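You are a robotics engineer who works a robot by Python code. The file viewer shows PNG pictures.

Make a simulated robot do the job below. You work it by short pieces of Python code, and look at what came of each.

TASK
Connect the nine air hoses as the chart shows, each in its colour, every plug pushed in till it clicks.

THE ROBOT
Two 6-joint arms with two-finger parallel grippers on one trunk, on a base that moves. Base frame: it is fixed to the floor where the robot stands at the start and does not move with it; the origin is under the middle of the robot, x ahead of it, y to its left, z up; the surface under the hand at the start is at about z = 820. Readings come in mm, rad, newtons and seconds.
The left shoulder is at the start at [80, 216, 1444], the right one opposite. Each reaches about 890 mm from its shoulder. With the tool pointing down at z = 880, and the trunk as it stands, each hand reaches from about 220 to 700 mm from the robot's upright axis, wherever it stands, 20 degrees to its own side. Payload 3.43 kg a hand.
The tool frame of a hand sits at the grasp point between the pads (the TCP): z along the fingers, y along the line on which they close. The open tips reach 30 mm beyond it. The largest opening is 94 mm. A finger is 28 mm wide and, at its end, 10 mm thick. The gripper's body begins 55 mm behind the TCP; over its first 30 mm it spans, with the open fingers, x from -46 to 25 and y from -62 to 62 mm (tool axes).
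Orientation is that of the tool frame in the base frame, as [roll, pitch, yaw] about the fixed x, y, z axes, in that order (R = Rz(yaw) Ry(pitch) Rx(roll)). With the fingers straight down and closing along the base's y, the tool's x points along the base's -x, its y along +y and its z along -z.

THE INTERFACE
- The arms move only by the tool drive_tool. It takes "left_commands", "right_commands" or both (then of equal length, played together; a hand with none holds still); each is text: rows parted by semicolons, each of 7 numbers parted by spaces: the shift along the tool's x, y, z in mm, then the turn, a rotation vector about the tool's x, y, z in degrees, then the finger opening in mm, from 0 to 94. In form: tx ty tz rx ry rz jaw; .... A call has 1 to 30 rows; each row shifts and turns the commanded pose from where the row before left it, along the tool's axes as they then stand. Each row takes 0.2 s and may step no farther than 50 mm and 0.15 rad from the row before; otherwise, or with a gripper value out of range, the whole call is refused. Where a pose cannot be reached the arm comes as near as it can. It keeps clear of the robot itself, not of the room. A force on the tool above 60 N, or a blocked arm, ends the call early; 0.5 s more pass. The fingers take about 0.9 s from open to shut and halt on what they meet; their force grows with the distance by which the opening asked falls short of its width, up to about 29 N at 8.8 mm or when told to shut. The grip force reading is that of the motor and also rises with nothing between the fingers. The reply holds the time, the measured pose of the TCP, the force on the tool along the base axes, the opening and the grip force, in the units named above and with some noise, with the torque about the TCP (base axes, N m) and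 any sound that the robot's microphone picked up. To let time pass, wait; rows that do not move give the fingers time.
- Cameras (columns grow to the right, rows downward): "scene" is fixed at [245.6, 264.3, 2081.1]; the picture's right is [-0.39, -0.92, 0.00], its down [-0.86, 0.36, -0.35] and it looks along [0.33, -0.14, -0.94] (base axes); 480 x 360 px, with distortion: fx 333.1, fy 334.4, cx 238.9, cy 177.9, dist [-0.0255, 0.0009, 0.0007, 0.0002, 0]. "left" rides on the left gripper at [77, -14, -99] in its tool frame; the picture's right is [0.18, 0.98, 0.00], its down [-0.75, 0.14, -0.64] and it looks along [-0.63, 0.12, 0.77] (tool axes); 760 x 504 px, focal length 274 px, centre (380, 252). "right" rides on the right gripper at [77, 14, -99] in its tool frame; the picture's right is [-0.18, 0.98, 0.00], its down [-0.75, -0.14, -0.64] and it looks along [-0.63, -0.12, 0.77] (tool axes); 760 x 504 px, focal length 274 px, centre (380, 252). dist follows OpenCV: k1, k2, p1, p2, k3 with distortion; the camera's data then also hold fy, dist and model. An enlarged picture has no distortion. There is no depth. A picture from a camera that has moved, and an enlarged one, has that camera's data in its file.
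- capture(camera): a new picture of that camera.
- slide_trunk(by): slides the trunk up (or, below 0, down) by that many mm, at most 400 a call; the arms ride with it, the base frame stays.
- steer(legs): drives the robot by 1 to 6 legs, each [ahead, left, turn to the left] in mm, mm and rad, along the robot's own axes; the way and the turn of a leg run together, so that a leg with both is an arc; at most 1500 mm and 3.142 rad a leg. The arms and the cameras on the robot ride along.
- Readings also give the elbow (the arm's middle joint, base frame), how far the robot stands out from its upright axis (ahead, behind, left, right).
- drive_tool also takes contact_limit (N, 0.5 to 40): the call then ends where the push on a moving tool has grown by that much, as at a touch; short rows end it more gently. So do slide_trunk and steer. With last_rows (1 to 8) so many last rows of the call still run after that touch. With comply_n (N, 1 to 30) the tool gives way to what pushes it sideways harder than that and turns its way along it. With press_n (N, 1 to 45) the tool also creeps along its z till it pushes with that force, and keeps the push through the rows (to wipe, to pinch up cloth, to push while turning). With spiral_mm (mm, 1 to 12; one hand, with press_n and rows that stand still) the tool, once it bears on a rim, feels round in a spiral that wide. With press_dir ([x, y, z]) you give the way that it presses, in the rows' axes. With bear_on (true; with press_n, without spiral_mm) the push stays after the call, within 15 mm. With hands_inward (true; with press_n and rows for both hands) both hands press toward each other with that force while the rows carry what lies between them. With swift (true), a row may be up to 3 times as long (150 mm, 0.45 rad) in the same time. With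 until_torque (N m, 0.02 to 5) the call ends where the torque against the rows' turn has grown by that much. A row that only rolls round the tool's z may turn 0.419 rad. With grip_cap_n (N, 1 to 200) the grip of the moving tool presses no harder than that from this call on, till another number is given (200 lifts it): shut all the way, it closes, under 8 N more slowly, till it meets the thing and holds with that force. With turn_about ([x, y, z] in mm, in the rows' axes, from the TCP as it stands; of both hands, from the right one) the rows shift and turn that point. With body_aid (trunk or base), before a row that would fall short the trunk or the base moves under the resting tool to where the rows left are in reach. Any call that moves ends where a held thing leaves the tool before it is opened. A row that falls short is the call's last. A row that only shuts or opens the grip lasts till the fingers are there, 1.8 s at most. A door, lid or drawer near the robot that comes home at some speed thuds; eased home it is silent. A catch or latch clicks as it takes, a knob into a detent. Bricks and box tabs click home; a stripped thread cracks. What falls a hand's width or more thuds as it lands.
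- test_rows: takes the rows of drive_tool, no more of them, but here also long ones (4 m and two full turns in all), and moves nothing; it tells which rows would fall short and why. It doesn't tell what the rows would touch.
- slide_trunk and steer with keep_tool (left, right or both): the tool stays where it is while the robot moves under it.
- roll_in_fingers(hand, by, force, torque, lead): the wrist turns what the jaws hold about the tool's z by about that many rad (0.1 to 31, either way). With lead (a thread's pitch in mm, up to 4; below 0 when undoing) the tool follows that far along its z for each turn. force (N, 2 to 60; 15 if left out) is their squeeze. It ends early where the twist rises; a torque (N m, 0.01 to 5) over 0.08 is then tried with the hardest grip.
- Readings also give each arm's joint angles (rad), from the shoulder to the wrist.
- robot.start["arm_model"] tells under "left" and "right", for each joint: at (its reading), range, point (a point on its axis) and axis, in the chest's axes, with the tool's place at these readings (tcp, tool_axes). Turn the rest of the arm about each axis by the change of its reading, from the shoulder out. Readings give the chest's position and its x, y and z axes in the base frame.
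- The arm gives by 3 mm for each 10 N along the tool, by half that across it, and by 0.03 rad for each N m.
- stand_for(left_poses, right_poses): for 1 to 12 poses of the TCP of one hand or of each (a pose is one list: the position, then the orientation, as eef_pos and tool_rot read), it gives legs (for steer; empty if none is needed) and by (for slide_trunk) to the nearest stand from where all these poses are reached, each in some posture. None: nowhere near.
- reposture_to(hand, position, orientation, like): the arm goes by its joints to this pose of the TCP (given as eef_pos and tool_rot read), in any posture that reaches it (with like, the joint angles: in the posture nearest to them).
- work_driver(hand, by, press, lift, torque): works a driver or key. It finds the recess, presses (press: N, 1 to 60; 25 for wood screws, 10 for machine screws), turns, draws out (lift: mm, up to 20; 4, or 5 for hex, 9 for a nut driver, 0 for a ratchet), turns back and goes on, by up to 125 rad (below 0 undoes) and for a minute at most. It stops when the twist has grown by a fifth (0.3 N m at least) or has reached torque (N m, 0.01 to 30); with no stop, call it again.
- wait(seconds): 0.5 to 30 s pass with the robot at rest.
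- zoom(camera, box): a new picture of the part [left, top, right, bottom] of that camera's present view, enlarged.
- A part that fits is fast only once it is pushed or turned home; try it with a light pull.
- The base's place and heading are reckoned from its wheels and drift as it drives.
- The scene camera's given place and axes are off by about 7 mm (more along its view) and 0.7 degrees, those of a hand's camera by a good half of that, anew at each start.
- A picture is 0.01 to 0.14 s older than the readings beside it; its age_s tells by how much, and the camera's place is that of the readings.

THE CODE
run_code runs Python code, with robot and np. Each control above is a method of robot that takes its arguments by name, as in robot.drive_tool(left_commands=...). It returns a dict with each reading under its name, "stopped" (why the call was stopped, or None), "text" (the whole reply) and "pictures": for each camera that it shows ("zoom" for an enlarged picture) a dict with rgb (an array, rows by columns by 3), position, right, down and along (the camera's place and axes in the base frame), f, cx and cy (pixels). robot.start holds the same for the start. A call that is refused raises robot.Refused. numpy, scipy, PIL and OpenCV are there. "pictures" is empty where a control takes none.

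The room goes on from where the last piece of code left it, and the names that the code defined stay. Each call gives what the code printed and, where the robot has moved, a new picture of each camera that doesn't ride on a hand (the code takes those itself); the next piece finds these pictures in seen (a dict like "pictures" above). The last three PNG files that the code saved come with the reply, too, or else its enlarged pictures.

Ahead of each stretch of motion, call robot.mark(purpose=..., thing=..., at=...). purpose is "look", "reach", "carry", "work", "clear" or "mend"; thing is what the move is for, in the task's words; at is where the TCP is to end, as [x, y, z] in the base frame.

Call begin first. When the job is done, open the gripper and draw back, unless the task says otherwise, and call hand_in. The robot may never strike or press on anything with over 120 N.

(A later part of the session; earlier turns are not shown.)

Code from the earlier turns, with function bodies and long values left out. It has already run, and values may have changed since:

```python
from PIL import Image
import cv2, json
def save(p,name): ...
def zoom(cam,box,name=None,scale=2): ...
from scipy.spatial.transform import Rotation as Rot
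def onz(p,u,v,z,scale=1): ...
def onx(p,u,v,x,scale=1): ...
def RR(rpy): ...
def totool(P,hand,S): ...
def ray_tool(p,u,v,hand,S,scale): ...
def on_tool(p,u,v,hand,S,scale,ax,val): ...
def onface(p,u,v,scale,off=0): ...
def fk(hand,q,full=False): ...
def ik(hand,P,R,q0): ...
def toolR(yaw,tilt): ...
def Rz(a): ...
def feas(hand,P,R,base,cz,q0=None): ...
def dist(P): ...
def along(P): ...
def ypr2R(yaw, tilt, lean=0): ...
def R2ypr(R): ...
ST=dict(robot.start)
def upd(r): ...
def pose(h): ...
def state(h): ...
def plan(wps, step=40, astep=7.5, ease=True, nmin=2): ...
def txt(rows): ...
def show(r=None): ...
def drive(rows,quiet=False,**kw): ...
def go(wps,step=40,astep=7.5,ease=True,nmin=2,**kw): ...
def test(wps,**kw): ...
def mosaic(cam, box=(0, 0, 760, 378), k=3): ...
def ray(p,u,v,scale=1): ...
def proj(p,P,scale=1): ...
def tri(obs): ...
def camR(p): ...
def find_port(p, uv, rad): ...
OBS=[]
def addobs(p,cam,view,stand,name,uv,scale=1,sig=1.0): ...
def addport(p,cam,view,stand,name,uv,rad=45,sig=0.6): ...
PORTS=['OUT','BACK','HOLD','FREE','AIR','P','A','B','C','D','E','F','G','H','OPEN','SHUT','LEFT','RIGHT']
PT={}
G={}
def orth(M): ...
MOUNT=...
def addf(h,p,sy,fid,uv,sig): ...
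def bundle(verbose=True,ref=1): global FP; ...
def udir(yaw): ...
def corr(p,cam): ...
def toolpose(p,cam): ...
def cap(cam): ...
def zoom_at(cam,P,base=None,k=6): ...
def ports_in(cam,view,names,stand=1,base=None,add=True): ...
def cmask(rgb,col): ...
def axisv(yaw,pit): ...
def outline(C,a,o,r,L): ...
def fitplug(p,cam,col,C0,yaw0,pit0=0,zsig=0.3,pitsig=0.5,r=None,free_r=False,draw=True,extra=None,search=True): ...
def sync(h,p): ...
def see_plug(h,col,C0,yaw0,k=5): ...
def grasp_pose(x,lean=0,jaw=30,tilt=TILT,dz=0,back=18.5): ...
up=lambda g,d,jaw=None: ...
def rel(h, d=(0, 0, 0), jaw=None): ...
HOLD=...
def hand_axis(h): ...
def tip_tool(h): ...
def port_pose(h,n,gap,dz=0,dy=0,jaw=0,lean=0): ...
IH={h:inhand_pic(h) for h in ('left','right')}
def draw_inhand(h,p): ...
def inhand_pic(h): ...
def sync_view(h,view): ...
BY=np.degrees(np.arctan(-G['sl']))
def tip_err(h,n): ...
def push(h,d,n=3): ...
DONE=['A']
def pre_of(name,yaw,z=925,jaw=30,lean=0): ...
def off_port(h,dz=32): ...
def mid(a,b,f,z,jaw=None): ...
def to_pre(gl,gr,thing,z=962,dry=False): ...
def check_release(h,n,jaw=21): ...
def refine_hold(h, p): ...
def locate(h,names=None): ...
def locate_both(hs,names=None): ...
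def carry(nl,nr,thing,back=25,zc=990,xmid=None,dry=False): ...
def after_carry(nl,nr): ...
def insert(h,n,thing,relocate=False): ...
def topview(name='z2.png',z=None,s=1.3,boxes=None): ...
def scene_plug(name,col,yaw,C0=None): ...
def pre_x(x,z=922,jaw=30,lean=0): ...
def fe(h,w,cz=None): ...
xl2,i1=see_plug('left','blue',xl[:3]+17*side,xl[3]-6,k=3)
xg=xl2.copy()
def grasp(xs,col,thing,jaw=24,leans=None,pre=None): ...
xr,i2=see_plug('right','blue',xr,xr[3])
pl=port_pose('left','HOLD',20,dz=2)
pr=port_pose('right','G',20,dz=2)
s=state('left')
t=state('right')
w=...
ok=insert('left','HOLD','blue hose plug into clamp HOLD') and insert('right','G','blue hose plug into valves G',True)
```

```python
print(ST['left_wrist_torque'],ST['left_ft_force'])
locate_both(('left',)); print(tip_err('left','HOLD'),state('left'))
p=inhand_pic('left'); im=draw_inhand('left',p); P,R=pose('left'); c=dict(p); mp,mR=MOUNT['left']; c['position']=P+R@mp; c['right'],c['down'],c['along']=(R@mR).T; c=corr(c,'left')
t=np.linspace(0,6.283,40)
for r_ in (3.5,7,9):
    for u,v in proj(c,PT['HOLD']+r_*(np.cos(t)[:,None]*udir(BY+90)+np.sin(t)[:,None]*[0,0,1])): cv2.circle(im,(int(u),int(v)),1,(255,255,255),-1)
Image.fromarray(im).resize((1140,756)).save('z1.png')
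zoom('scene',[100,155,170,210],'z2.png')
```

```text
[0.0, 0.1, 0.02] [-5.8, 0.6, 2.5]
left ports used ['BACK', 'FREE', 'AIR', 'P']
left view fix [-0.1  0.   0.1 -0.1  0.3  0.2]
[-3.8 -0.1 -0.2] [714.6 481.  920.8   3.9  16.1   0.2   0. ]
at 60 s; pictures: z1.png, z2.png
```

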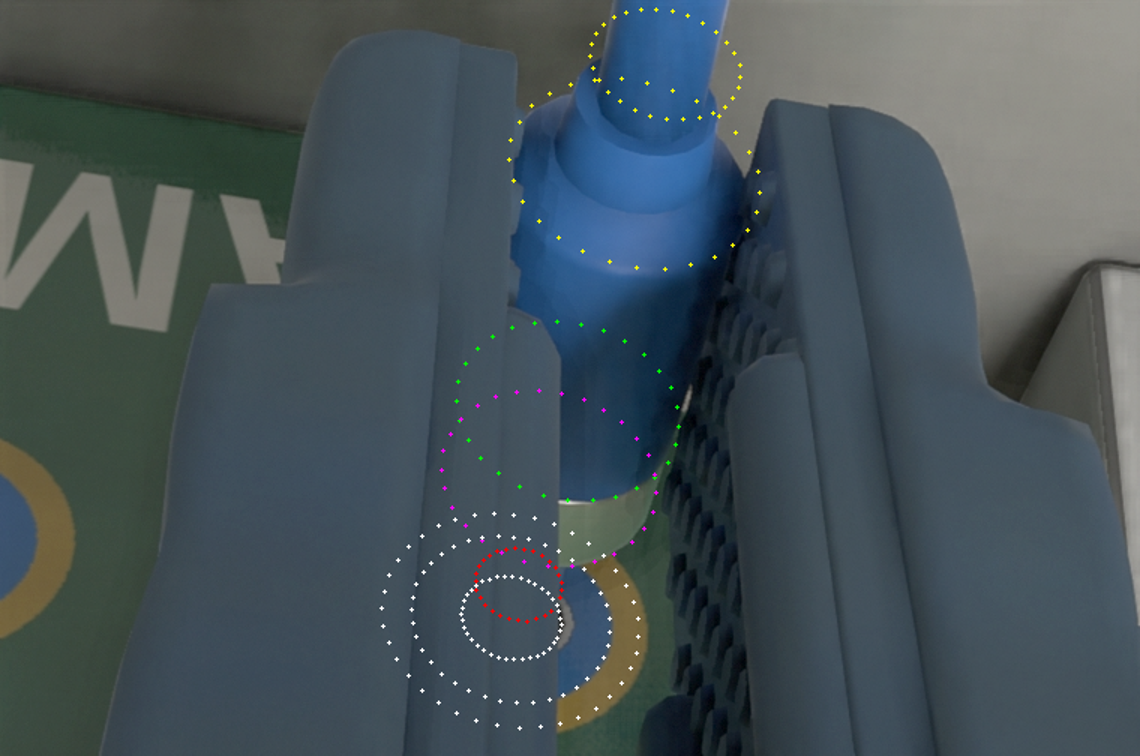

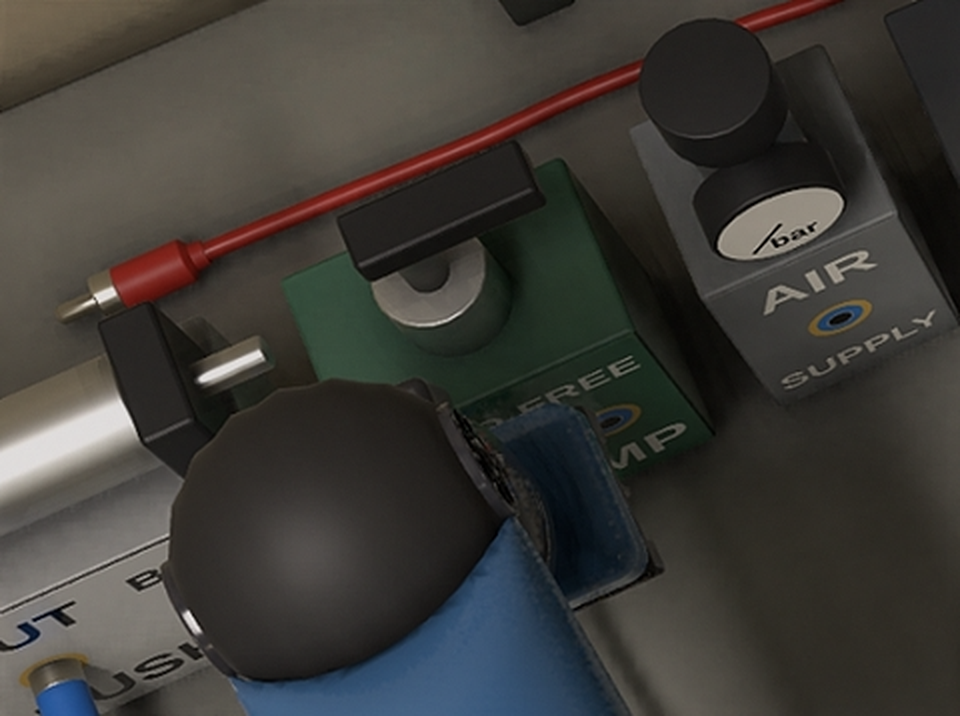

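```python
h='left'; e=tip_err(h,'HOLD'); P,R=pose(h)
rayv=tip_tool(h)-MOUNT[h][0]; rayv[1]=0; rw=R@rayv; k=-e[0]/(rw@udir(BY)); HOLD[h]['C']=HOLD[h]['C']+k*rayv; print(HOLD[h]['C'],tip_err(h,'HOLD'))
robot.mark(purpose='mend',thing='blue hose plug into clamp HOLD',at=[float(v) for v in port_pose(h,'HOLD',3)[:3]])
r=drive({h:[rel(h,-5.5*udir(BY)+[0,0,0.3]),rel(h,-1.0*udir(BY)+[0,0,1.8])]})
locate_both((h,)); print(tip_err(h,'HOLD'))
```

```text
[-12.2   0.   33.5] [-0.  -0.1 -3. ]
left pos [711.6 481.  922.1] ypr [ 4.  17.4  0.1] F [0.2, 0.5, 0.5] w 12.7 g 29.3
right pos [725.4  66.1 922.5] ypr [ 3.7 16.9 -0.1] F [-0.3, -0.2, 0.2] w 12.8 g 28.7
t 60.8 stopped: None ["left joints allow a turn about the tool's z of: [2.793, -2.967]"]
left ports used ['BACK', 'FREE', 'AIR', 'P']
left view fix [ 0.2 -0.3  0.5  0.2  0.1 -0.6]
[-2.5 -0.6 -0.1]
at 61 s; pictures: scene, 280_zoom.png, 281_zoom.png, 282_zoom.png
```

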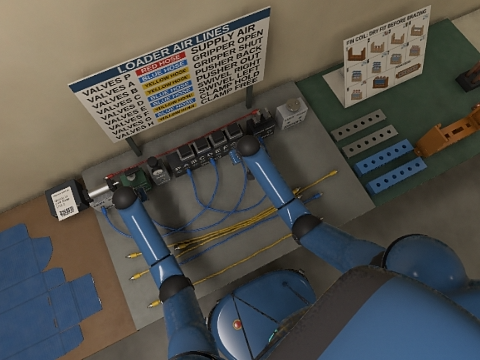

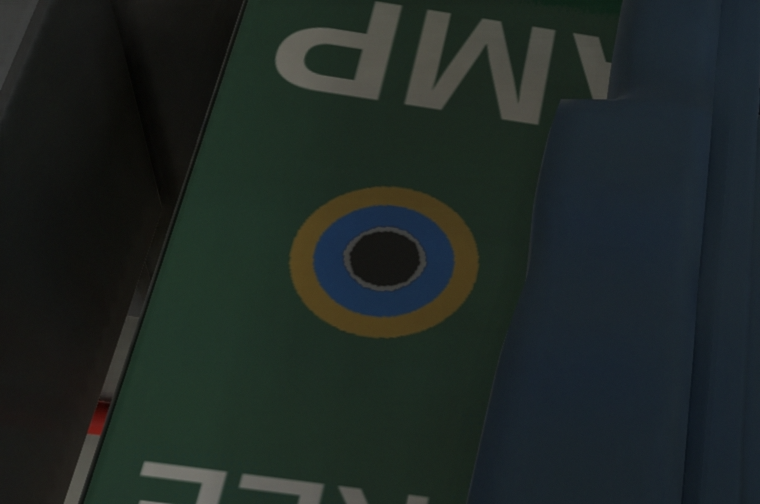

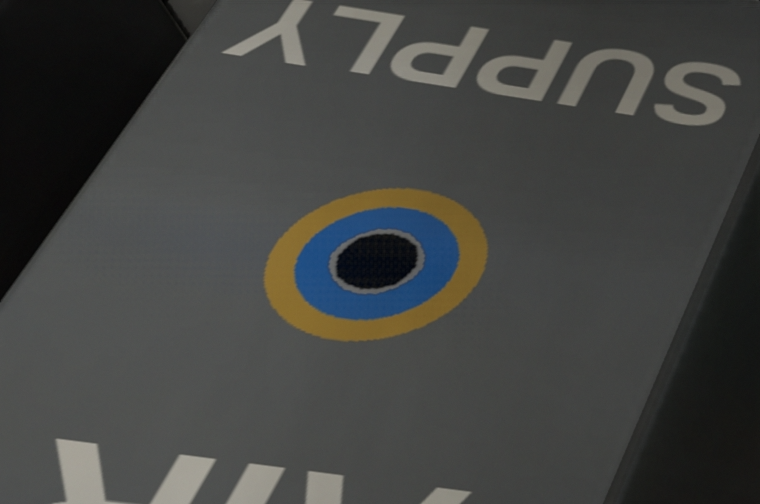

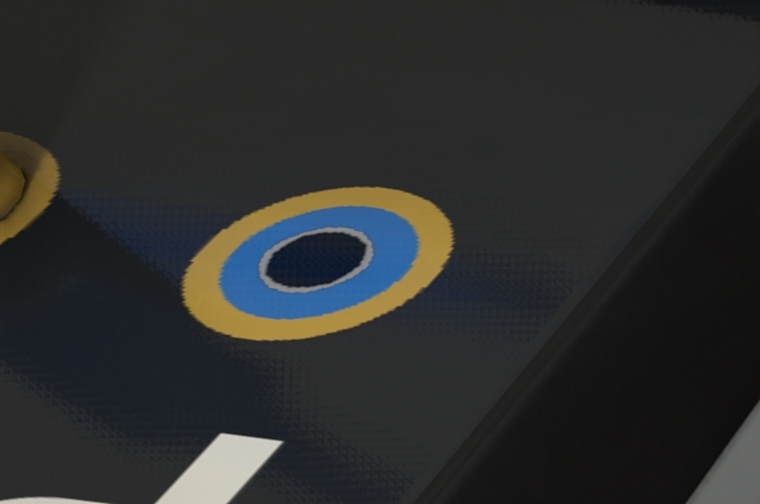

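```python
def finish(h,n,depth_now_cmd):
    r=drive({h:push(h,16.8-depth_now_cmd,3)},contact_limit=18,quiet=True)
    heard=[l for l in r['text'].split('\n') if 'heard' in l]
    print(h,n,'tip',tip_err(h,n),'F',ST[h+'_ft_force'],r['stopped'],heard); return any('snap' in l for l in heard)
robot.mark(purpose='work',thing='blue hose plug into clamp HOLD',at=[float(v) for v in port_pose(h,'HOLD',-11.6)[:3]])
r=go({h:[port_pose(h,'HOLD',0.5),port_pose(h,'HOLD',-6.5)]},step=2.5,ease=False,contact_limit=10,quiet=True)
print(tip_err(h,'HOLD'),ST['left_ft_force'],r['stopped'])
ok=False
if not r['stopped'] and tip_err(h,'HOLD')[0]>2.5:
    ok=finish(h,'HOLD',6.5) and check_release(h,'HOLD')
Image.fromarray(draw_inhand(h,inhand_pic(h))).save('z1.png')
```

```text
[4.7 0.2 0.1] [-4.5, -0.3, 2.0] None
left HOLD tip [ 8.8  0.5 -0.4] F [-13.7, -2.3, 2.6] None []
at 63 s; pictures: scene, z1.png
```

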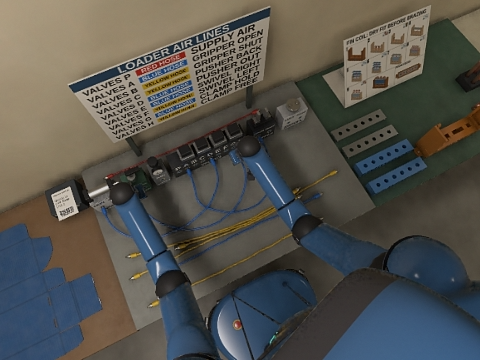

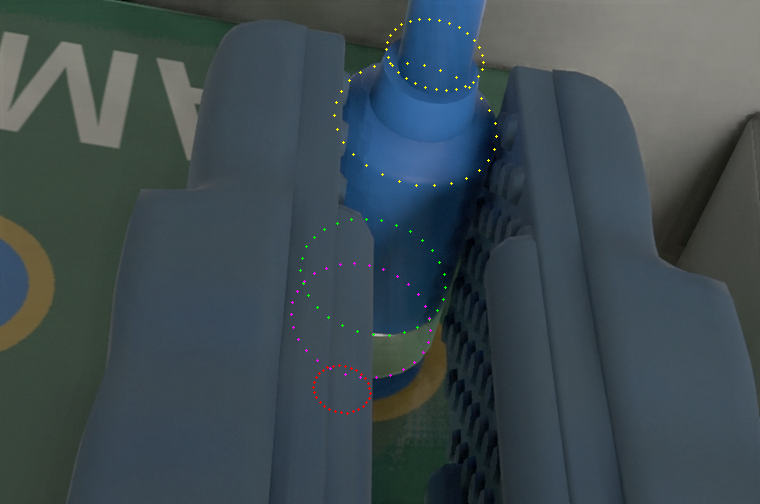

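```python
r=drive({h:push(h,4.0,2)},contact_limit=12,quiet=True)
heard=[l for l in r['text'].split('\n') if 'heard' in l]; print(tip_err(h,'HOLD'),ST[h+'_ft_force'],r['stopped'],heard)
Image.fromarray(draw_inhand(h,inhand_pic(h))).save('z1.png')
```

```text
[12.8  0.6 -0.6] [-15.7, -2.7, 2.0] None ['heard: snap']
at 64 s; pictures: scene, z1.png
```

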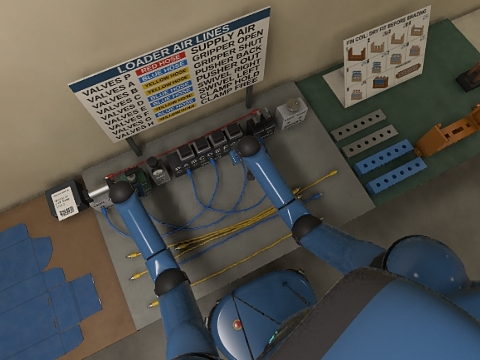

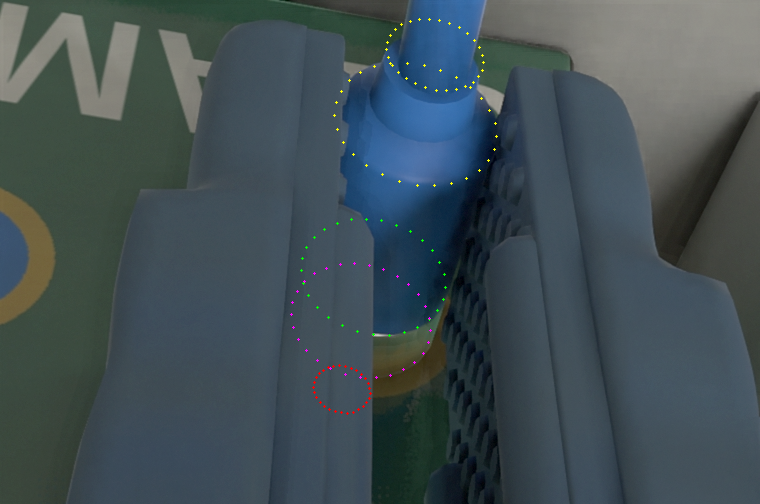

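```python
def shift_ray(h,ahead):
    v=tip_tool(h)-MOUNT[h][0]; v[1]=0; HOLD[h]['C']=HOLD[h]['C']+v*ahead/(v@hand_axis(h))
def heard(r): return [l for l in r['text'].split('\n') if 'heard' in l]
def insert(h,n,thing,relocate=False):
    if relocate: locate_both((h,))
    print(h,n,'start',tip_err(h,n))
    robot.mark(purpose='work',thing=thing,at=[float(v) for v in port_pose(h,n,-12.3)[:3]])
    r=go({h:[port_pose(h,n,g) for g in (8,2,-6.5)]},step=4.0,ease=False,contact_limit=10,quiet=True)
    e=tip_err(h,n); print('  entry',e,ST[h+'_ft_force'],r['stopped'] and 'stopped',heard(r))
    snap=False
    if e[0]>2.0:
        F=-np.array(ST[h+'_ft_force'])@udir(BY); cmd=6.5 if not r['stopped'] else e[0]+0.48*F
        r=drive({h:push(h,20.0-cmd,4)},contact_limit=20,quiet=True); snap=any('snap' in l for l in heard(r))
        print('  home',tip_err(h,n),ST[h+'_ft_force'],r['stopped'] and 'stopped',heard(r))
    Image.fromarray(np.hstack([draw_inhand(h,inhand_pic(h)),cap(h)['rgb']])).save('z1.png')
    return snap and check_release(h,n)
shift_ray('right',1.1)
ok=check_release('left','HOLD') and insert('right','G','blue hose plug into valves G',True)
print(ok,DONE)
if ok:
    tv=topview(); zoom('scene',[265,175,345,235],'z3.png')
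```

```text
left HOLD pull 9.9 N, depth 12.8 -> 12.9 None []
right ports used ['B', 'C', 'E', 'SHUT']
right view fix [ 0.1  0.1 -0.4 -0.1  0.1 -0.2]
right G start [-19.8  -0.8   0.4]
  entry [ 5.3 -0.7 -0.2] [-3.2, 1.0, -0.1] None []
  home [14.  -0.2 -1.2] [-16.0, -0.1, 2.2] None ['heard: snap']
right G pull 8.7 N, depth 14.0 -> 13.8 None []
True ['A', 'OPEN', 'OUT', 'D', 'HOLD', 'G']
at 71 s; pictures: scene, z1.png, z2.png, z3.png
```

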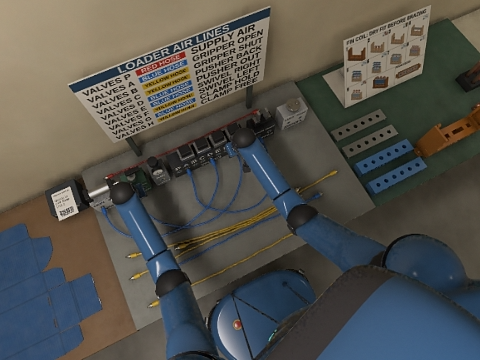

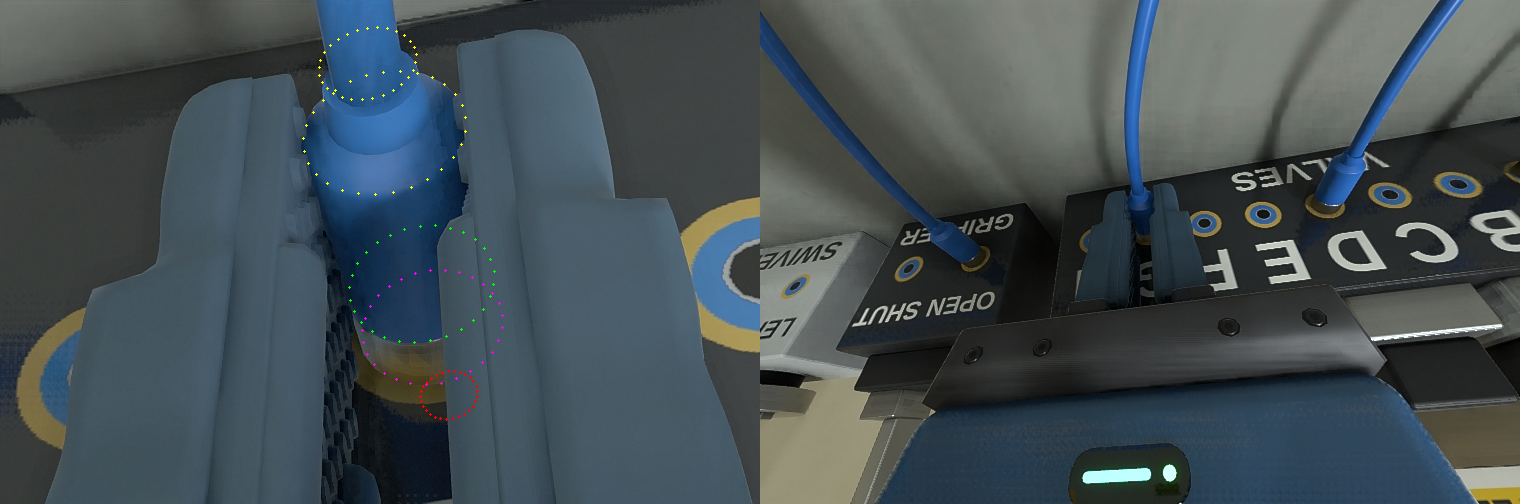

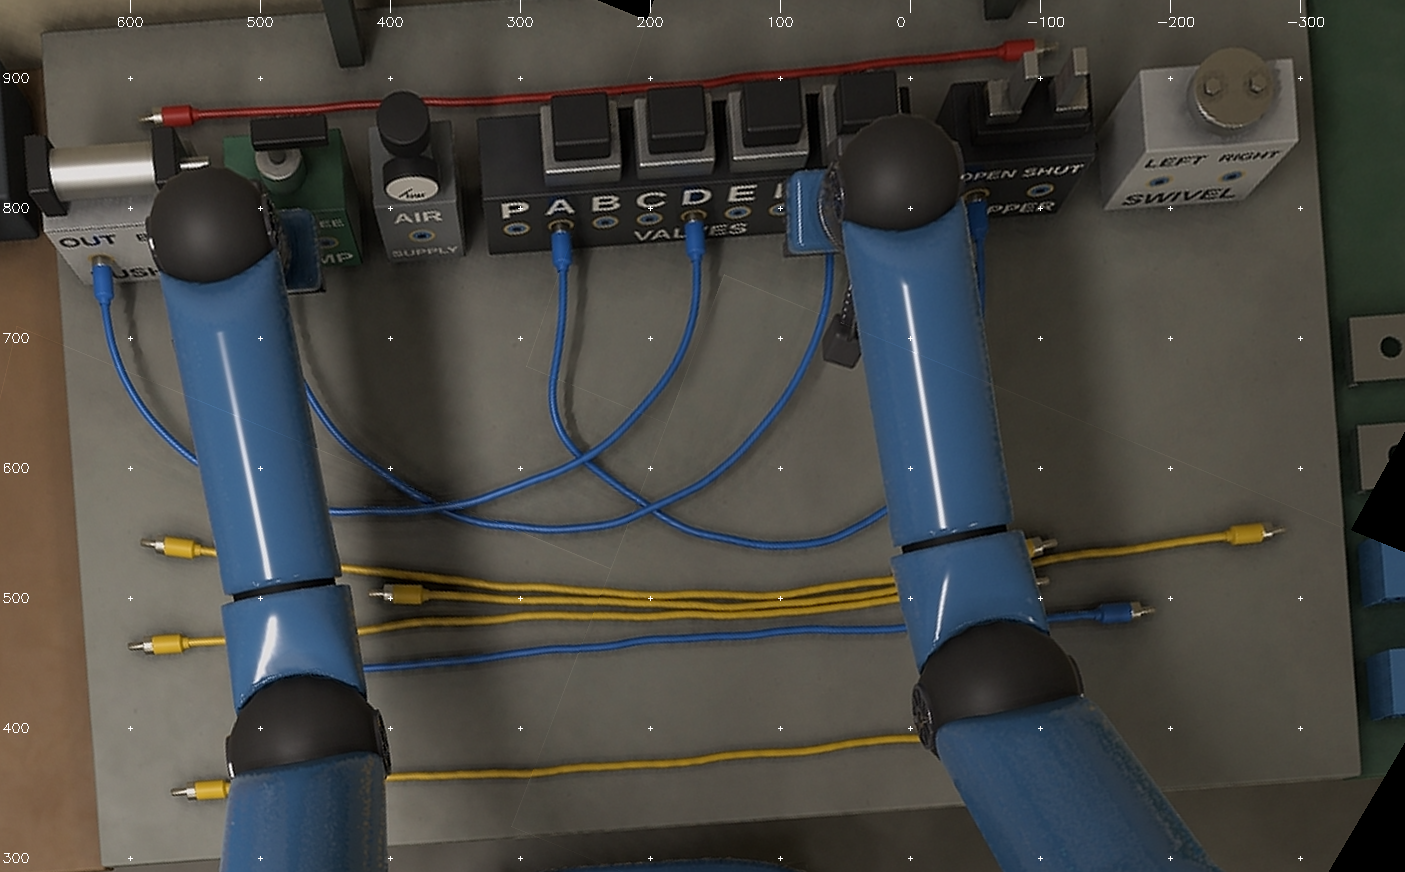

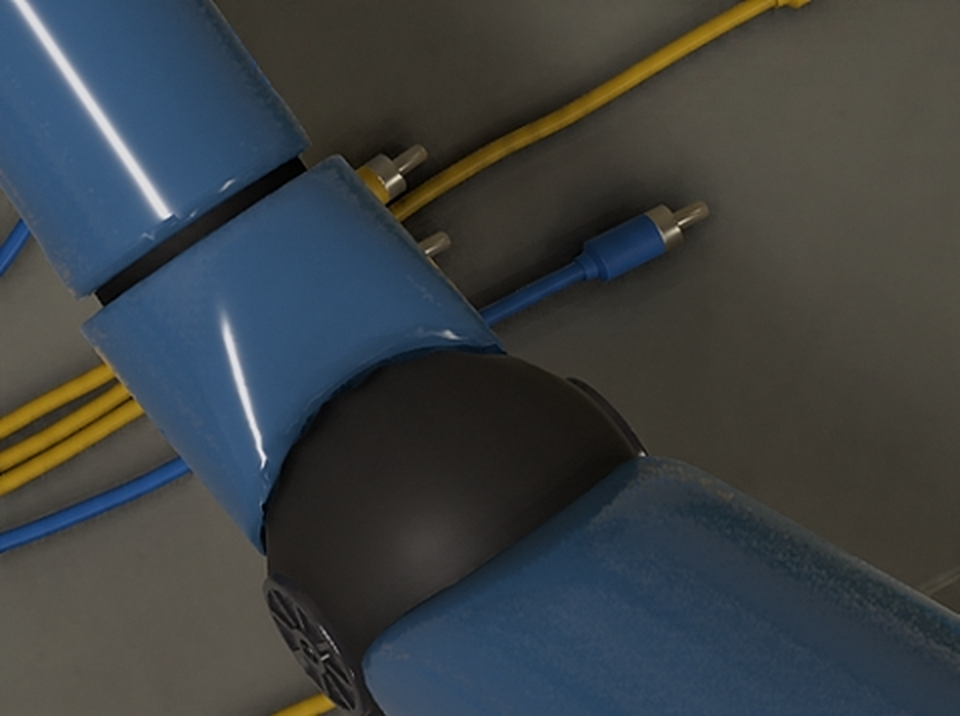

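```python
G0=dict(G); ZT=850.5
def see_plug(h,col,C0,yaw0,k=5):
    C0=np.array([C0[0],C0[1],ZT+7]); p=zoom_at(h,C0-6*udir(yaw0),k=k)
    P,R=toolpose(p,h); Pm=pose(h)[0]; print(h,'cam-vs-state',(P-Pm).round(1))
    q=dict(p); q['position']=np.array(p['position'])+(Pm-P); mR=MOUNT[h][1]; q['right'],q['down'],q['along']=(pose(h)[1]@mR).T; q['position']=Pm+pose(h)[1]@MOUNT[h][0]
    x,e,mx,im=fitplug(q,h,col,C0,yaw0,zsig=0.15); print(h,'plug',x[:5].round(2).tolist(),'err',round(e,2),round(mx,2)); return x,im
def free_ports(h):
    base=cap(h); c=corr(base,h); out=[]
    for n in PORTS:
        if n in DONE: continue
        q=PT[n]-c['position']
        if q@c['along']<40: continue
        u,v=proj(c,PT[n])
        if 12<u<748 and 12<v<290 and abs(u-380)>70 and np.linalg.norm(q)<480: out.append(n)
    return out
def look_pre(col,xs,k=5):
    vs={}
    for h in xs:
        n0=len(OBS); names=free_ports(h); v=locate(h,names) if names else None
        if len(OBS)>n0: vs[h]=v
    if vs: bundle(False)
    out={}; ims=[]
    for h,x in xs.items():
        rd=pose(h)[0]
        if h in vs: sync_view(h,vs[h])
        else: sync(h,cap(h))
        print(h,'fit-vs-reading',(pose(h)[0]-rd).round(1))
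        out[h],im=see_plug(h,col,x,x[3],k); ims.append(im)
    Image.fromarray(np.hstack(ims)).save('z1.png'); return out
a,_=scene_plug('y4L','yellow',87,(540,572)); b=np.array([538,-92,857.5,-78,0])
r=to_pre(pre_x(a,jaw=26),pre_x(b,jaw=22),'yellow hose for valves H to clamp FREE',z=955)
X=look_pre('yellow',{'left':a,'right':b},k=4); tv=topview()
```

```text
y4L [540.2 571.5 858.   82.4] err 0.24 1.88
15 every row is in reach
left pos [536.9 554.  923.4] ypr [82.5 16.8  0.2] F [0.6, -0.2, 0.6] w 25.9 g 0.0
right pos [533.1 -73.6 920.9] ypr [-78.2  17.2   0.3] F [-0.5, -0.5, -0.1] w 22.0 g 0.0
t 74.6 stopped: None ["left joints allow a turn about the tool's z of: [4.014, -1.92]", "right joints allow a turn about the tool's z of: [1.571, -4.189]"]
right ports used ['LEFT']
left fit-vs-reading [ 1.2  0.  -1. ]
left cam-vs-state [0. 0. 0.]
left plug [542.22, 572.94, 857.38, 82.47, 0.24] err 0.88 1.78
right fit-vs-reading [-0.3  1.1  0.8]
right cam-vs-state [0.1 0.  0.2]
right plug [537.14, -90.84, 857.59, -76.35, 0.02] err 0.75 24.17
at 75 s; pictures: scene, z1.png, z2.png
```

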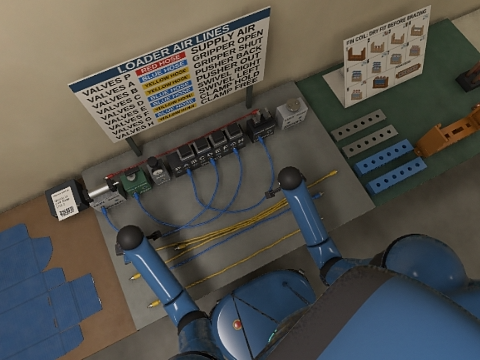

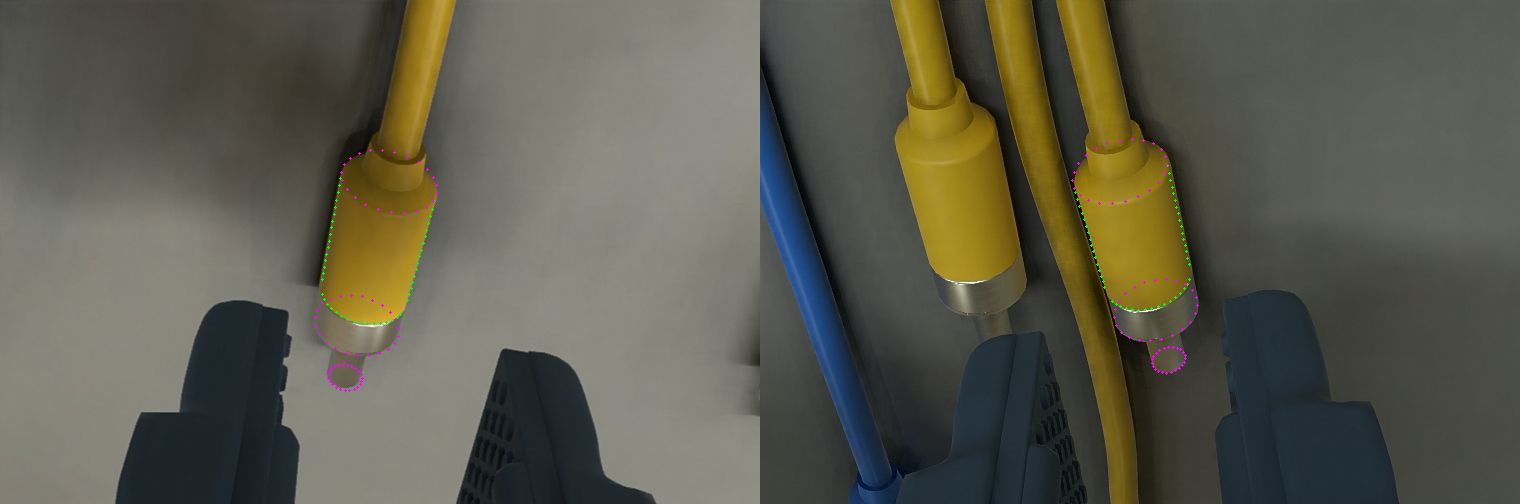

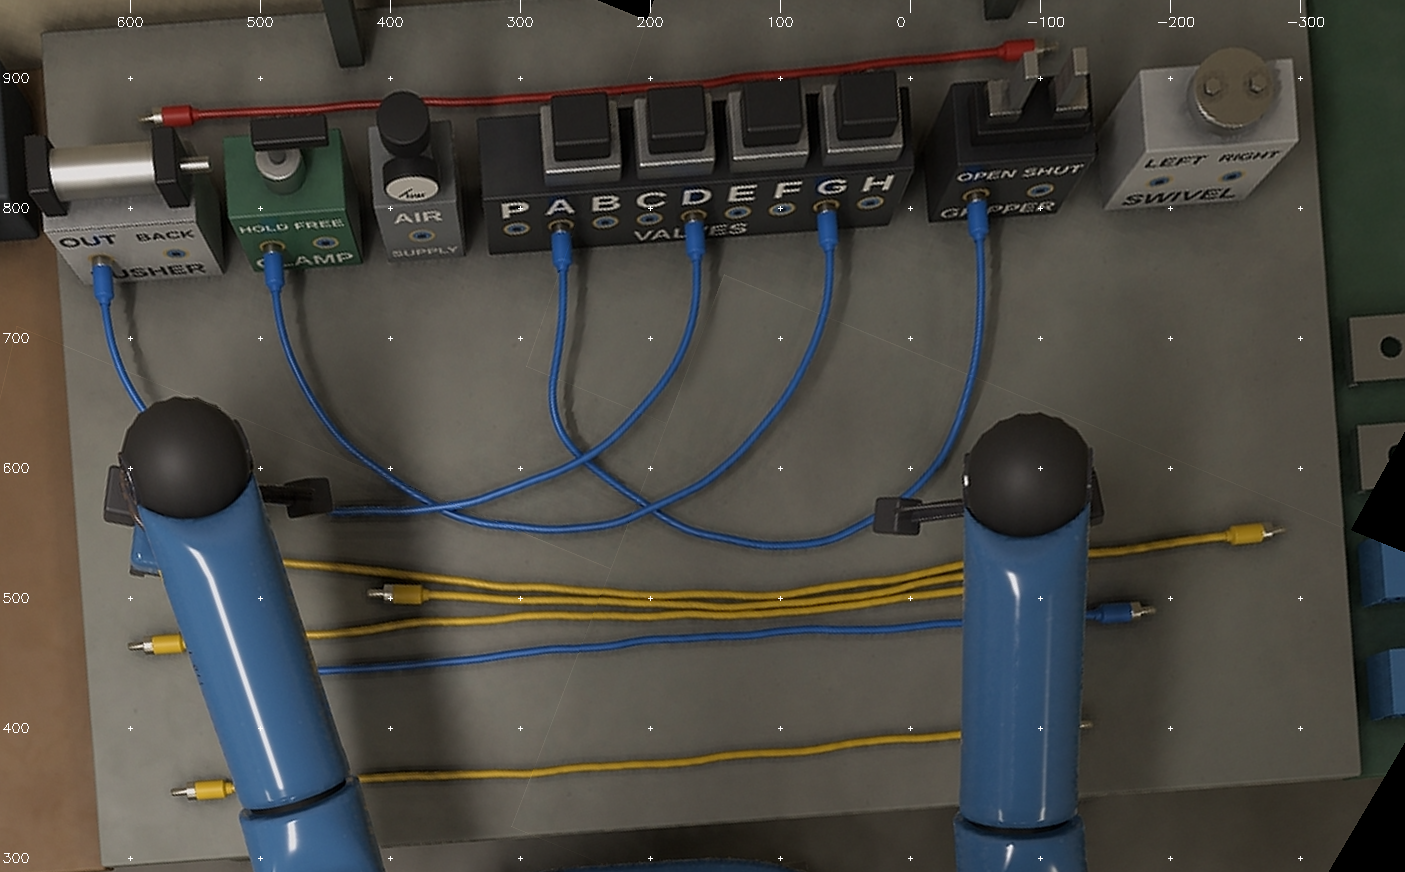

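```python
def grasp(xs,col,thing,jaws,slide={},dz=-1.8):
    # slide: {hand:(mm toward the devices, yaw change)} pushes a plug off a neighbour with the near finger first
    w={}; g={}
    for h,x in xs.items():
        jaw=jaws[h]; x=np.array(x,float)
        if h in slide:
            sg=np.sign(slide[h][0]); side=udir(x[3]-90) if h=='left' else udir(x[3]+90); side=side*sg
            x0=x.copy(); x0[:3]+=side*(jaw/2-7.4); x1=x0.copy(); x1[:3]+=side*abs(slide[h][0]); x1[3]+=slide[h][1]
            g0=grasp_pose(x0,jaw=jaw,dz=dz); g[h]=grasp_pose(x1,jaw=jaw,dz=dz); x=x1
            w[h]=[up(g0,20),up(g0,8.5),up(g[h],8.5),g[h]]
        else:
            g[h]=grasp_pose(x,jaw=jaw,dz=dz); w[h]=[up(g[h],20),up(g[h],11),up(g[h],5),g[h]] if slide else [up(g[h],14),g[h]]
        R=ypr2R(*g[h][3:6]); HOLD[h]=dict(C=R.T@(x[:3]-np.array(g[h][:3]))*[1,0,1],tilt=g[h][4],col=col)
    if slide:
        rows={h:[] for h in w}
        for h in w:
            P,R=pose(h); pts=[w[h][0],w[h][1],mid(w[h][1],w[h][2],0.25,w[h][1][2]*0.75+w[h][2][2]*0.25),w[h][2],up(w[h][3],(w[h][2][2]-w[h][3][2])*0.6),w[h][3]]
            for v in pts:
                v=np.array(v); R2=ypr2R(*v[3:6]); rows[h].append(np.r_[R.T@(v[:3]-P),Rot.from_matrix(R.T@R2).as_rotvec(degrees=True),v[6]]); P,R=v[:3],R2
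    else: rows,S=plan(w,step=13)
    for h in rows: rows[h].append(np.r_[np.zeros(6),0.])
    robot.mark(purpose='reach',thing=thing,at=[float(v) for v in next(iter(g.values()))[:3]])
    r=drive(rows); ims=[]
    for h in xs:
        p=inhand_pic(h); IH[h]=p; GR.append((h,col,p,dict(HOLD[h]),ST[h+'_ft_force'])); s,sd=refine_hold(h,p); print(h,'axial fix %.2f (sd %.2f)'%(s,sd),HOLD[h]['C'])
        if abs(s)<3 and sd<0.5: HOLD[h]['C']=HOLD[h]['C']+s*hand_axis(h)
        ims.append(draw_inhand(h,p))
    Image.fromarray(np.hstack(ims)).save('z1.png'); return r
GR=[]
r=grasp(X,'yellow','yellow hose for valves H to clamp FREE',{'left':24,'right':19},slide={'right':(13,4)})
```

```text
left pos [539.2 554.3 883.2] ypr [82.3 17.2 -0.3] F [-0.5, -0.1, 0.6] w 13.0 g 29.5
right pos [547.  -71.1 883.1] ypr [-72.1  17.1   0.1] F [-0.7, -0.2, 3.9] w 13.2 g 29.0
t 76.9 stopped: None ["left joints allow a turn about the tool's z of: [4.014, -1.745]", "right joints allow a turn about the tool's z of: [1.571, -4.189]"]
left axial fix -0.96 (sd 0.04) [-10.5   0.   29. ]
right axial fix -1.06 (sd 0.09) [-10.5  -0.   29. ]
at 77 s; pictures: scene, z1.png
```

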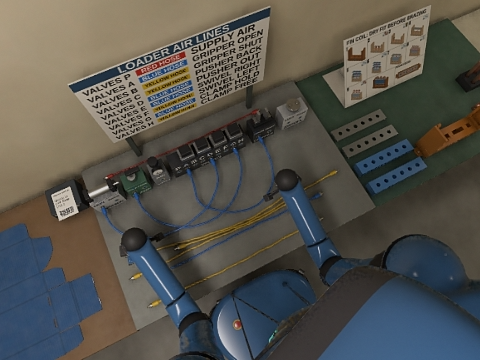

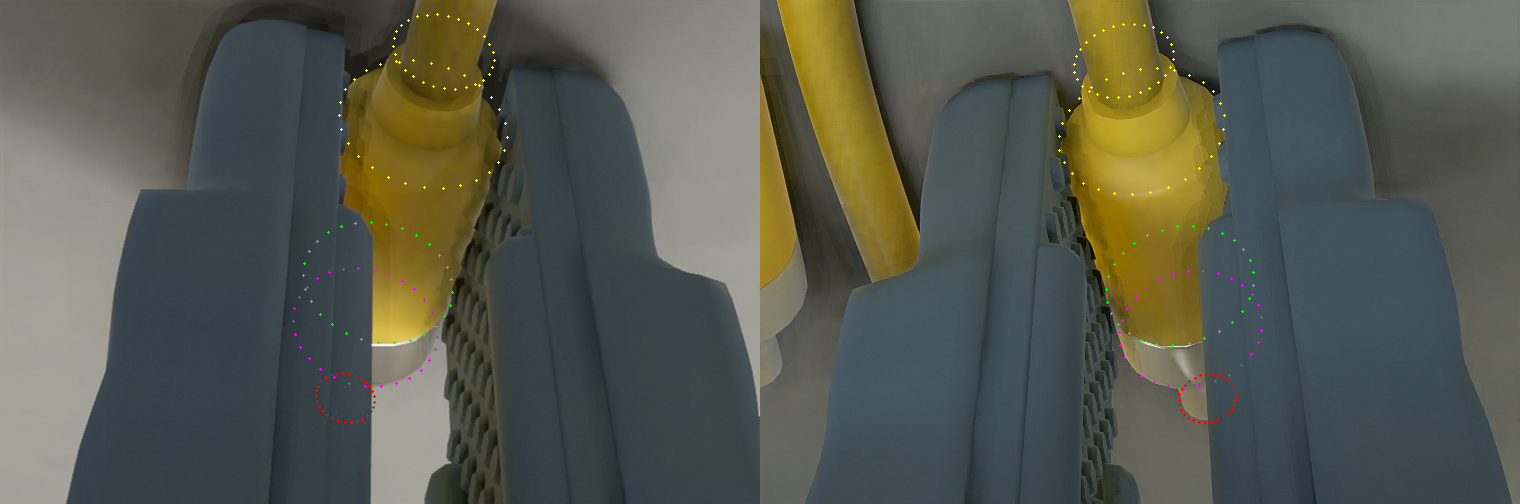

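```python
def set_height(h,hh):
    t=np.radians(HOLD[h]['tilt']); dn=np.array([np.sin(t),0,np.cos(t)]); C=HOLD[h]['C']; HOLD[h]['C']=C+dn*(hh-C@dn)
    for i in range(2):
        s,sd=refine_hold(h,IH[h]); HOLD[h]['C']=HOLD[h]['C']+s*hand_axis(h)
    print(h,'hold',HOLD[h]['C'],'ahead of TCP %.1f'%(HOLD[h]['C']@hand_axis(h)))
set_height('left',26.3); set_height('right',25.9)
def carry(nl,nr,thing,zc=985,dry=False,fwd=(5,50,0.62),lean=10):
    pl=port_pose('left',nl,20,dz=4); pr=port_pose('right',nr,20,dz=4); S={h:state(h) for h in ('left','right')}; Gp={'left':np.array(pl),'right':np.array(pr)}
    ey=udir(BY+90); ex=udir(BY)
    sep0=(S['left'][:3]-S['right'][:3])@ey; sep1=(Gp['left'][:3]-Gp['right'][:3])@ey; m0=(S['left'][:3]+S['right'][:3])@ey/2; m1=(Gp['left'][:3]+Gp['right'][:3])@ey/2
    w={}
    for h,sg in (('left',1),('right',-1)):
        s,g=S[h],Gp[h]; x0=s[:3]@ex; x1=g[:3]@ex; w[h]=[]
        for fx,fm,sep,z,fy,ln in ((x0+fwd[0],0,sep0-5,s[2]+35,0.02,lean*0.4),(x0+max(fwd[1],(x1-x0)*0.3),0.2,sep0-30,zc-8,0.14,lean),(x0+(x1-x0)*fwd[2],0.65,sep0*0.48+sep1*0.52,zc,0.52,lean*0.6),(x1-28,0.96,sep0*0.07+sep1*0.93,g[2]+30,0.92,0)):
            P=fx*ex+(m0+(m1-m0)*fm+sg*sep/2)*ey; w[h].append([P[0],P[1],z,s[3]+(g[3]-s[3])*fy,s[4],-sg*ln,0])
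        w[h].append(list(g)); print(h,[fe(h,v) for v in w[h]])
    test(w)
    if dry: return w
    robot.mark(purpose='carry',thing=thing,at=[float(v) for v in pl[:3]]); r=go(w)
    after_carry(nl,nr); return r
w=carry('FREE','H','',dry=True); print(np.array(w['left']),np.array(w['right']))
```

```text
left hold [-11.3   0.   30.9] ahead of TCP 19.8
right hold [-10.7   0.   30.4] ahead of TCP 19.1
left ['0/0.28', '0/0.24', '0/0.25', '0/0.36', '0/0.49']
right ['0/0.22', '0/0.19', '0/0.23', '0/0.36', '0/0.50']
14 every row is in reach
[[544.4 552.2 918.2  80.8  17.2  -4.    0. ]
 [590.4 539.6 977.   71.4  17.2 -10.    0. ]
 [637.4 493.8 985.   41.6  17.2  -6.    0. ]
 [670.3 446.2 955.   10.3  17.2   0.    0. ]
 [698.8 439.9 925.    4.1  17.    0.    0. ]] [[551.8 -68.3 918.1 -70.6  17.1   4.    0. ]
 [602.6 -55.4 977.  -61.4  17.1  10.    0. ]
 [660.3 -17.  985.  -32.5  17.1   6.    0. ]
 [701.1  25.6 954.6  -2.   17.1   0.    0. ]
 [728.5  34.5 924.6   4.1  17.    0.    0. ]]
at 77 s; pictures: scene
```

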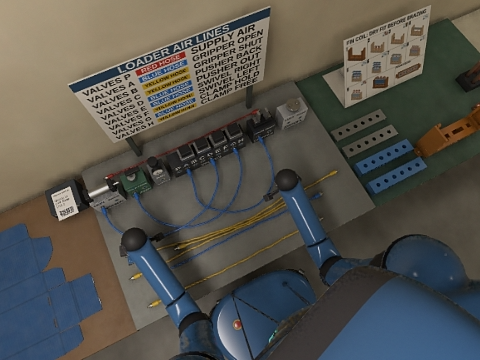

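```python
r=carry('FREE','H','yellow hose to valves H and clamp FREE')
```

```text
left ['0/0.28', '0/0.24', '0/0.25', '0/0.36', '0/0.49']
right ['0/0.22', '0/0.19', '0/0.23', '0/0.36', '0/0.50']
14 every row is in reach
left pos [698.  440.6 924.9] ypr [ 4.5 17.  -0.3] F [-0.3, 0.1, 0.1] w 13.0 g 29.0
right pos [728.6  34.7 924.6] ypr [ 3.6 16.9  0.2] F [0.3, -0.1, -0.5] w 13.2 g 29.2
t 80.3 stopped: None ["left joints allow a turn about the tool's z of: [2.967, -2.967]", "right joints allow a turn about the tool's z of: [2.793, -2.967]"]
left ports used ['BACK', 'AIR', 'P', 'B']
right ports used ['B', 'C', 'E', 'F', 'SHUT', 'LEFT']
left view fix [-0.4  0.3 -0.2 -0.2  0.5 -0.3]
right view fix [-0.7 -0.1 -0.3  0.2 -0.1  0.9]
left FREE tip [-20.9   0.1   3.5] shift in fingers -0.02 (sd 0.13)
right H tip [-20.4  -0.5   2.9] shift in fingers 0.19 (sd 0.08)
at 80 s; pictures: scene, z1.png, z2.png
```

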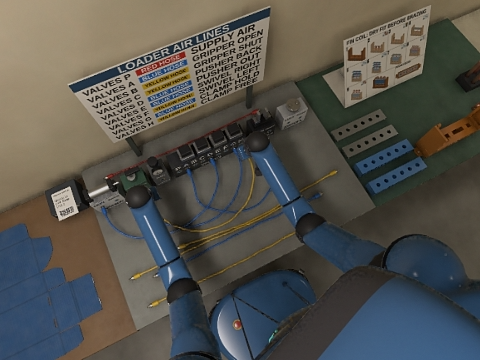

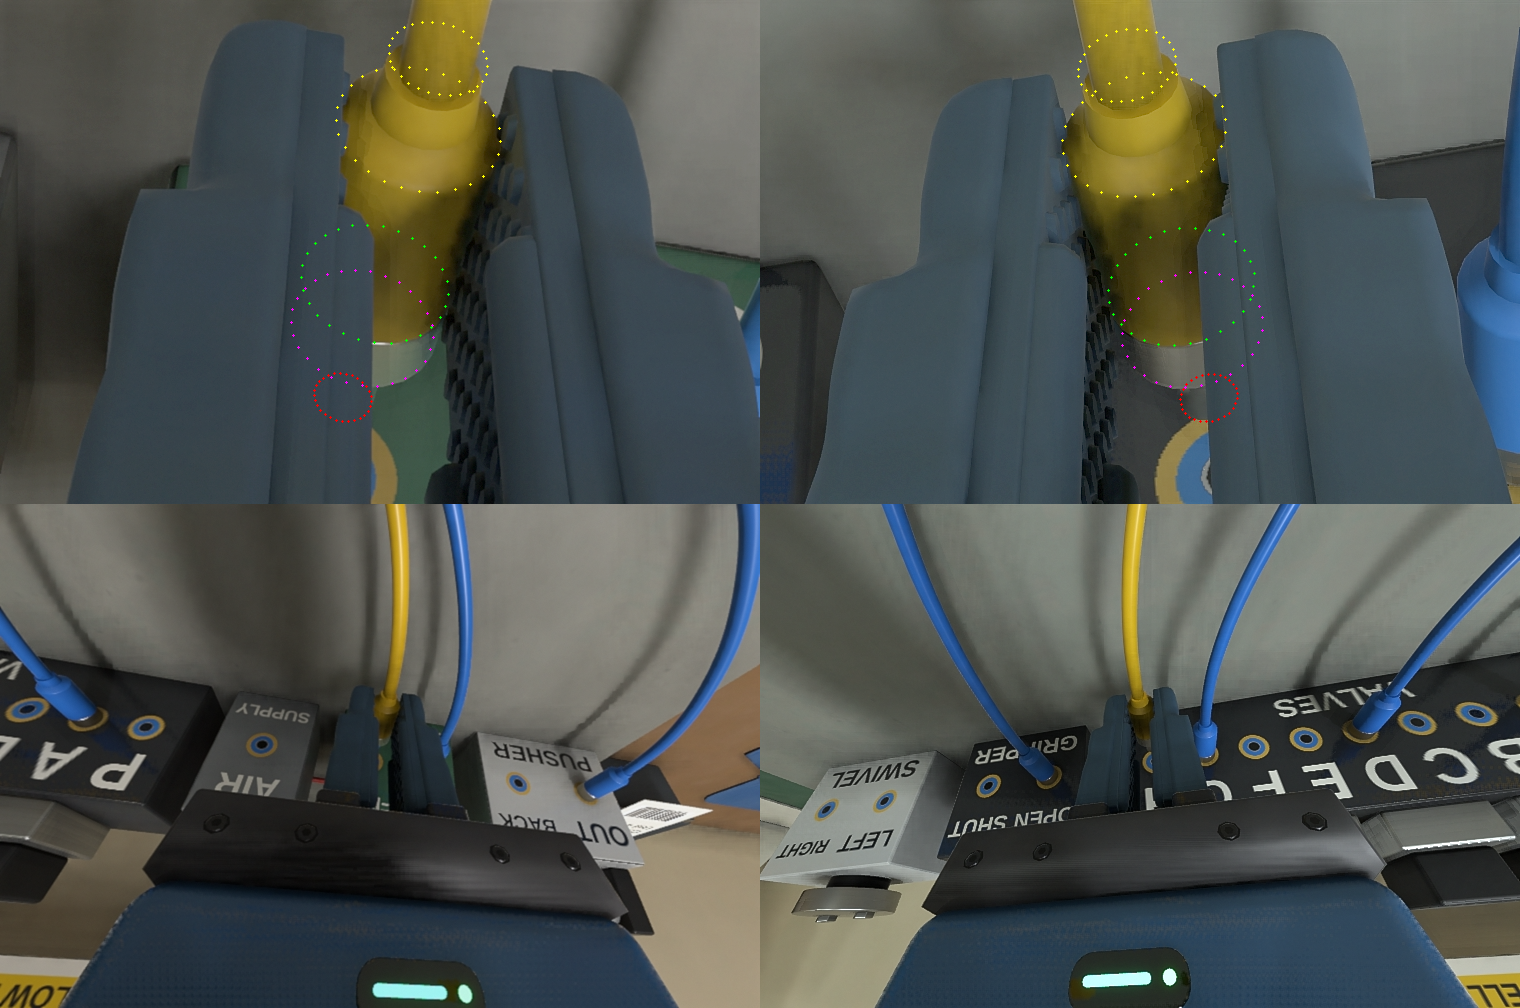

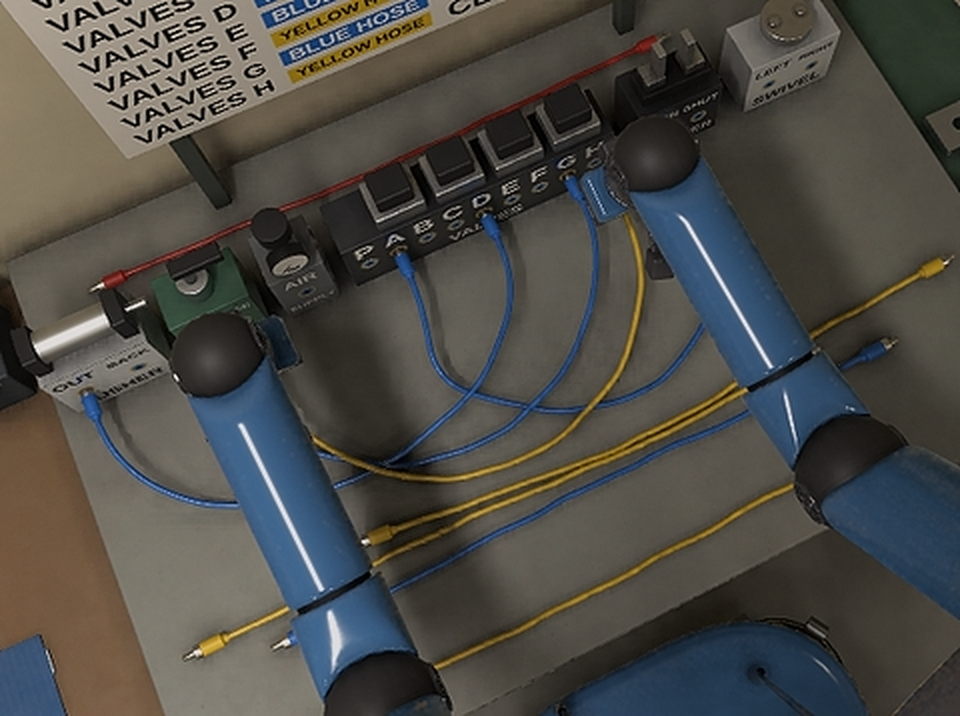

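```python
import io,contextlib
def qlocate(h):
    with contextlib.redirect_stdout(io.StringIO()): locate_both((h,))
def insert(h,n,thing,relocate=False):
    if relocate: qlocate(h)
    print(h,n,'start',tip_err(h,n))
    robot.mark(purpose='work',thing=thing,at=[float(v) for v in port_pose(h,n,-12.3)[:3]])
    r=go({h:[port_pose(h,n,g) for g in (8,2,-6.5)]},step=4.0,ease=False,contact_limit=10,quiet=True)
    e=tip_err(h,n); print('  entry',e,ST[h+'_ft_force'],r['stopped'] and 'stopped',heard(r))
    snap=False
    if e[0]>2.0:
        F=-np.array(ST[h+'_ft_force'])@udir(BY); cmd=6.5 if not r['stopped'] else e[0]+0.48*F
        r=drive({h:push(h,19.5-cmd,4)},contact_limit=20,quiet=True); snap=any('snap' in l for l in heard(r))
        qlocate(h); print('  home',tip_err(h,n),ST[h+'_ft_force'],r['stopped'] and 'stopped',heard(r))
    if not snap: Image.fromarray(np.hstack([draw_inhand(h,inhand_pic(h)),cap(h)['rgb']])).save('z1.png')
    return snap and check_release(h,n,jaw=20)
ok=insert('left','FREE','yellow hose plug into clamp FREE') and insert('right','H','yellow hose plug into valves H',True)
print(ok,DONE)
if ok: tv=topview()
```

```text
left FREE start [-20.9   0.1   3.5]
  entry [5.6 0.9 0.4] [-4.0, -1.1, 1.7] None []
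  home [12.5  0.1 -0.2] [-16.2, -2.2, 2.3] None ['heard: snap']
left FREE pull 10.2 N, depth 12.5 -> 12.4 None []
right H start [-20.2  -0.3   2. ]
  entry [ 5.5  1.  -0.6] [-3.0, -0.3, 0.4] None []
  home [11.9  0.2  0.1] [-17.6, -1.7, 1.0] None ['heard: snap']
right H pull 9.1 N, depth 11.9 -> 11.9 None []
True ['A', 'OPEN', 'OUT', 'D', 'HOLD', 'G', 'FREE', 'H']
at 90 s; pictures: scene, z2.png
```

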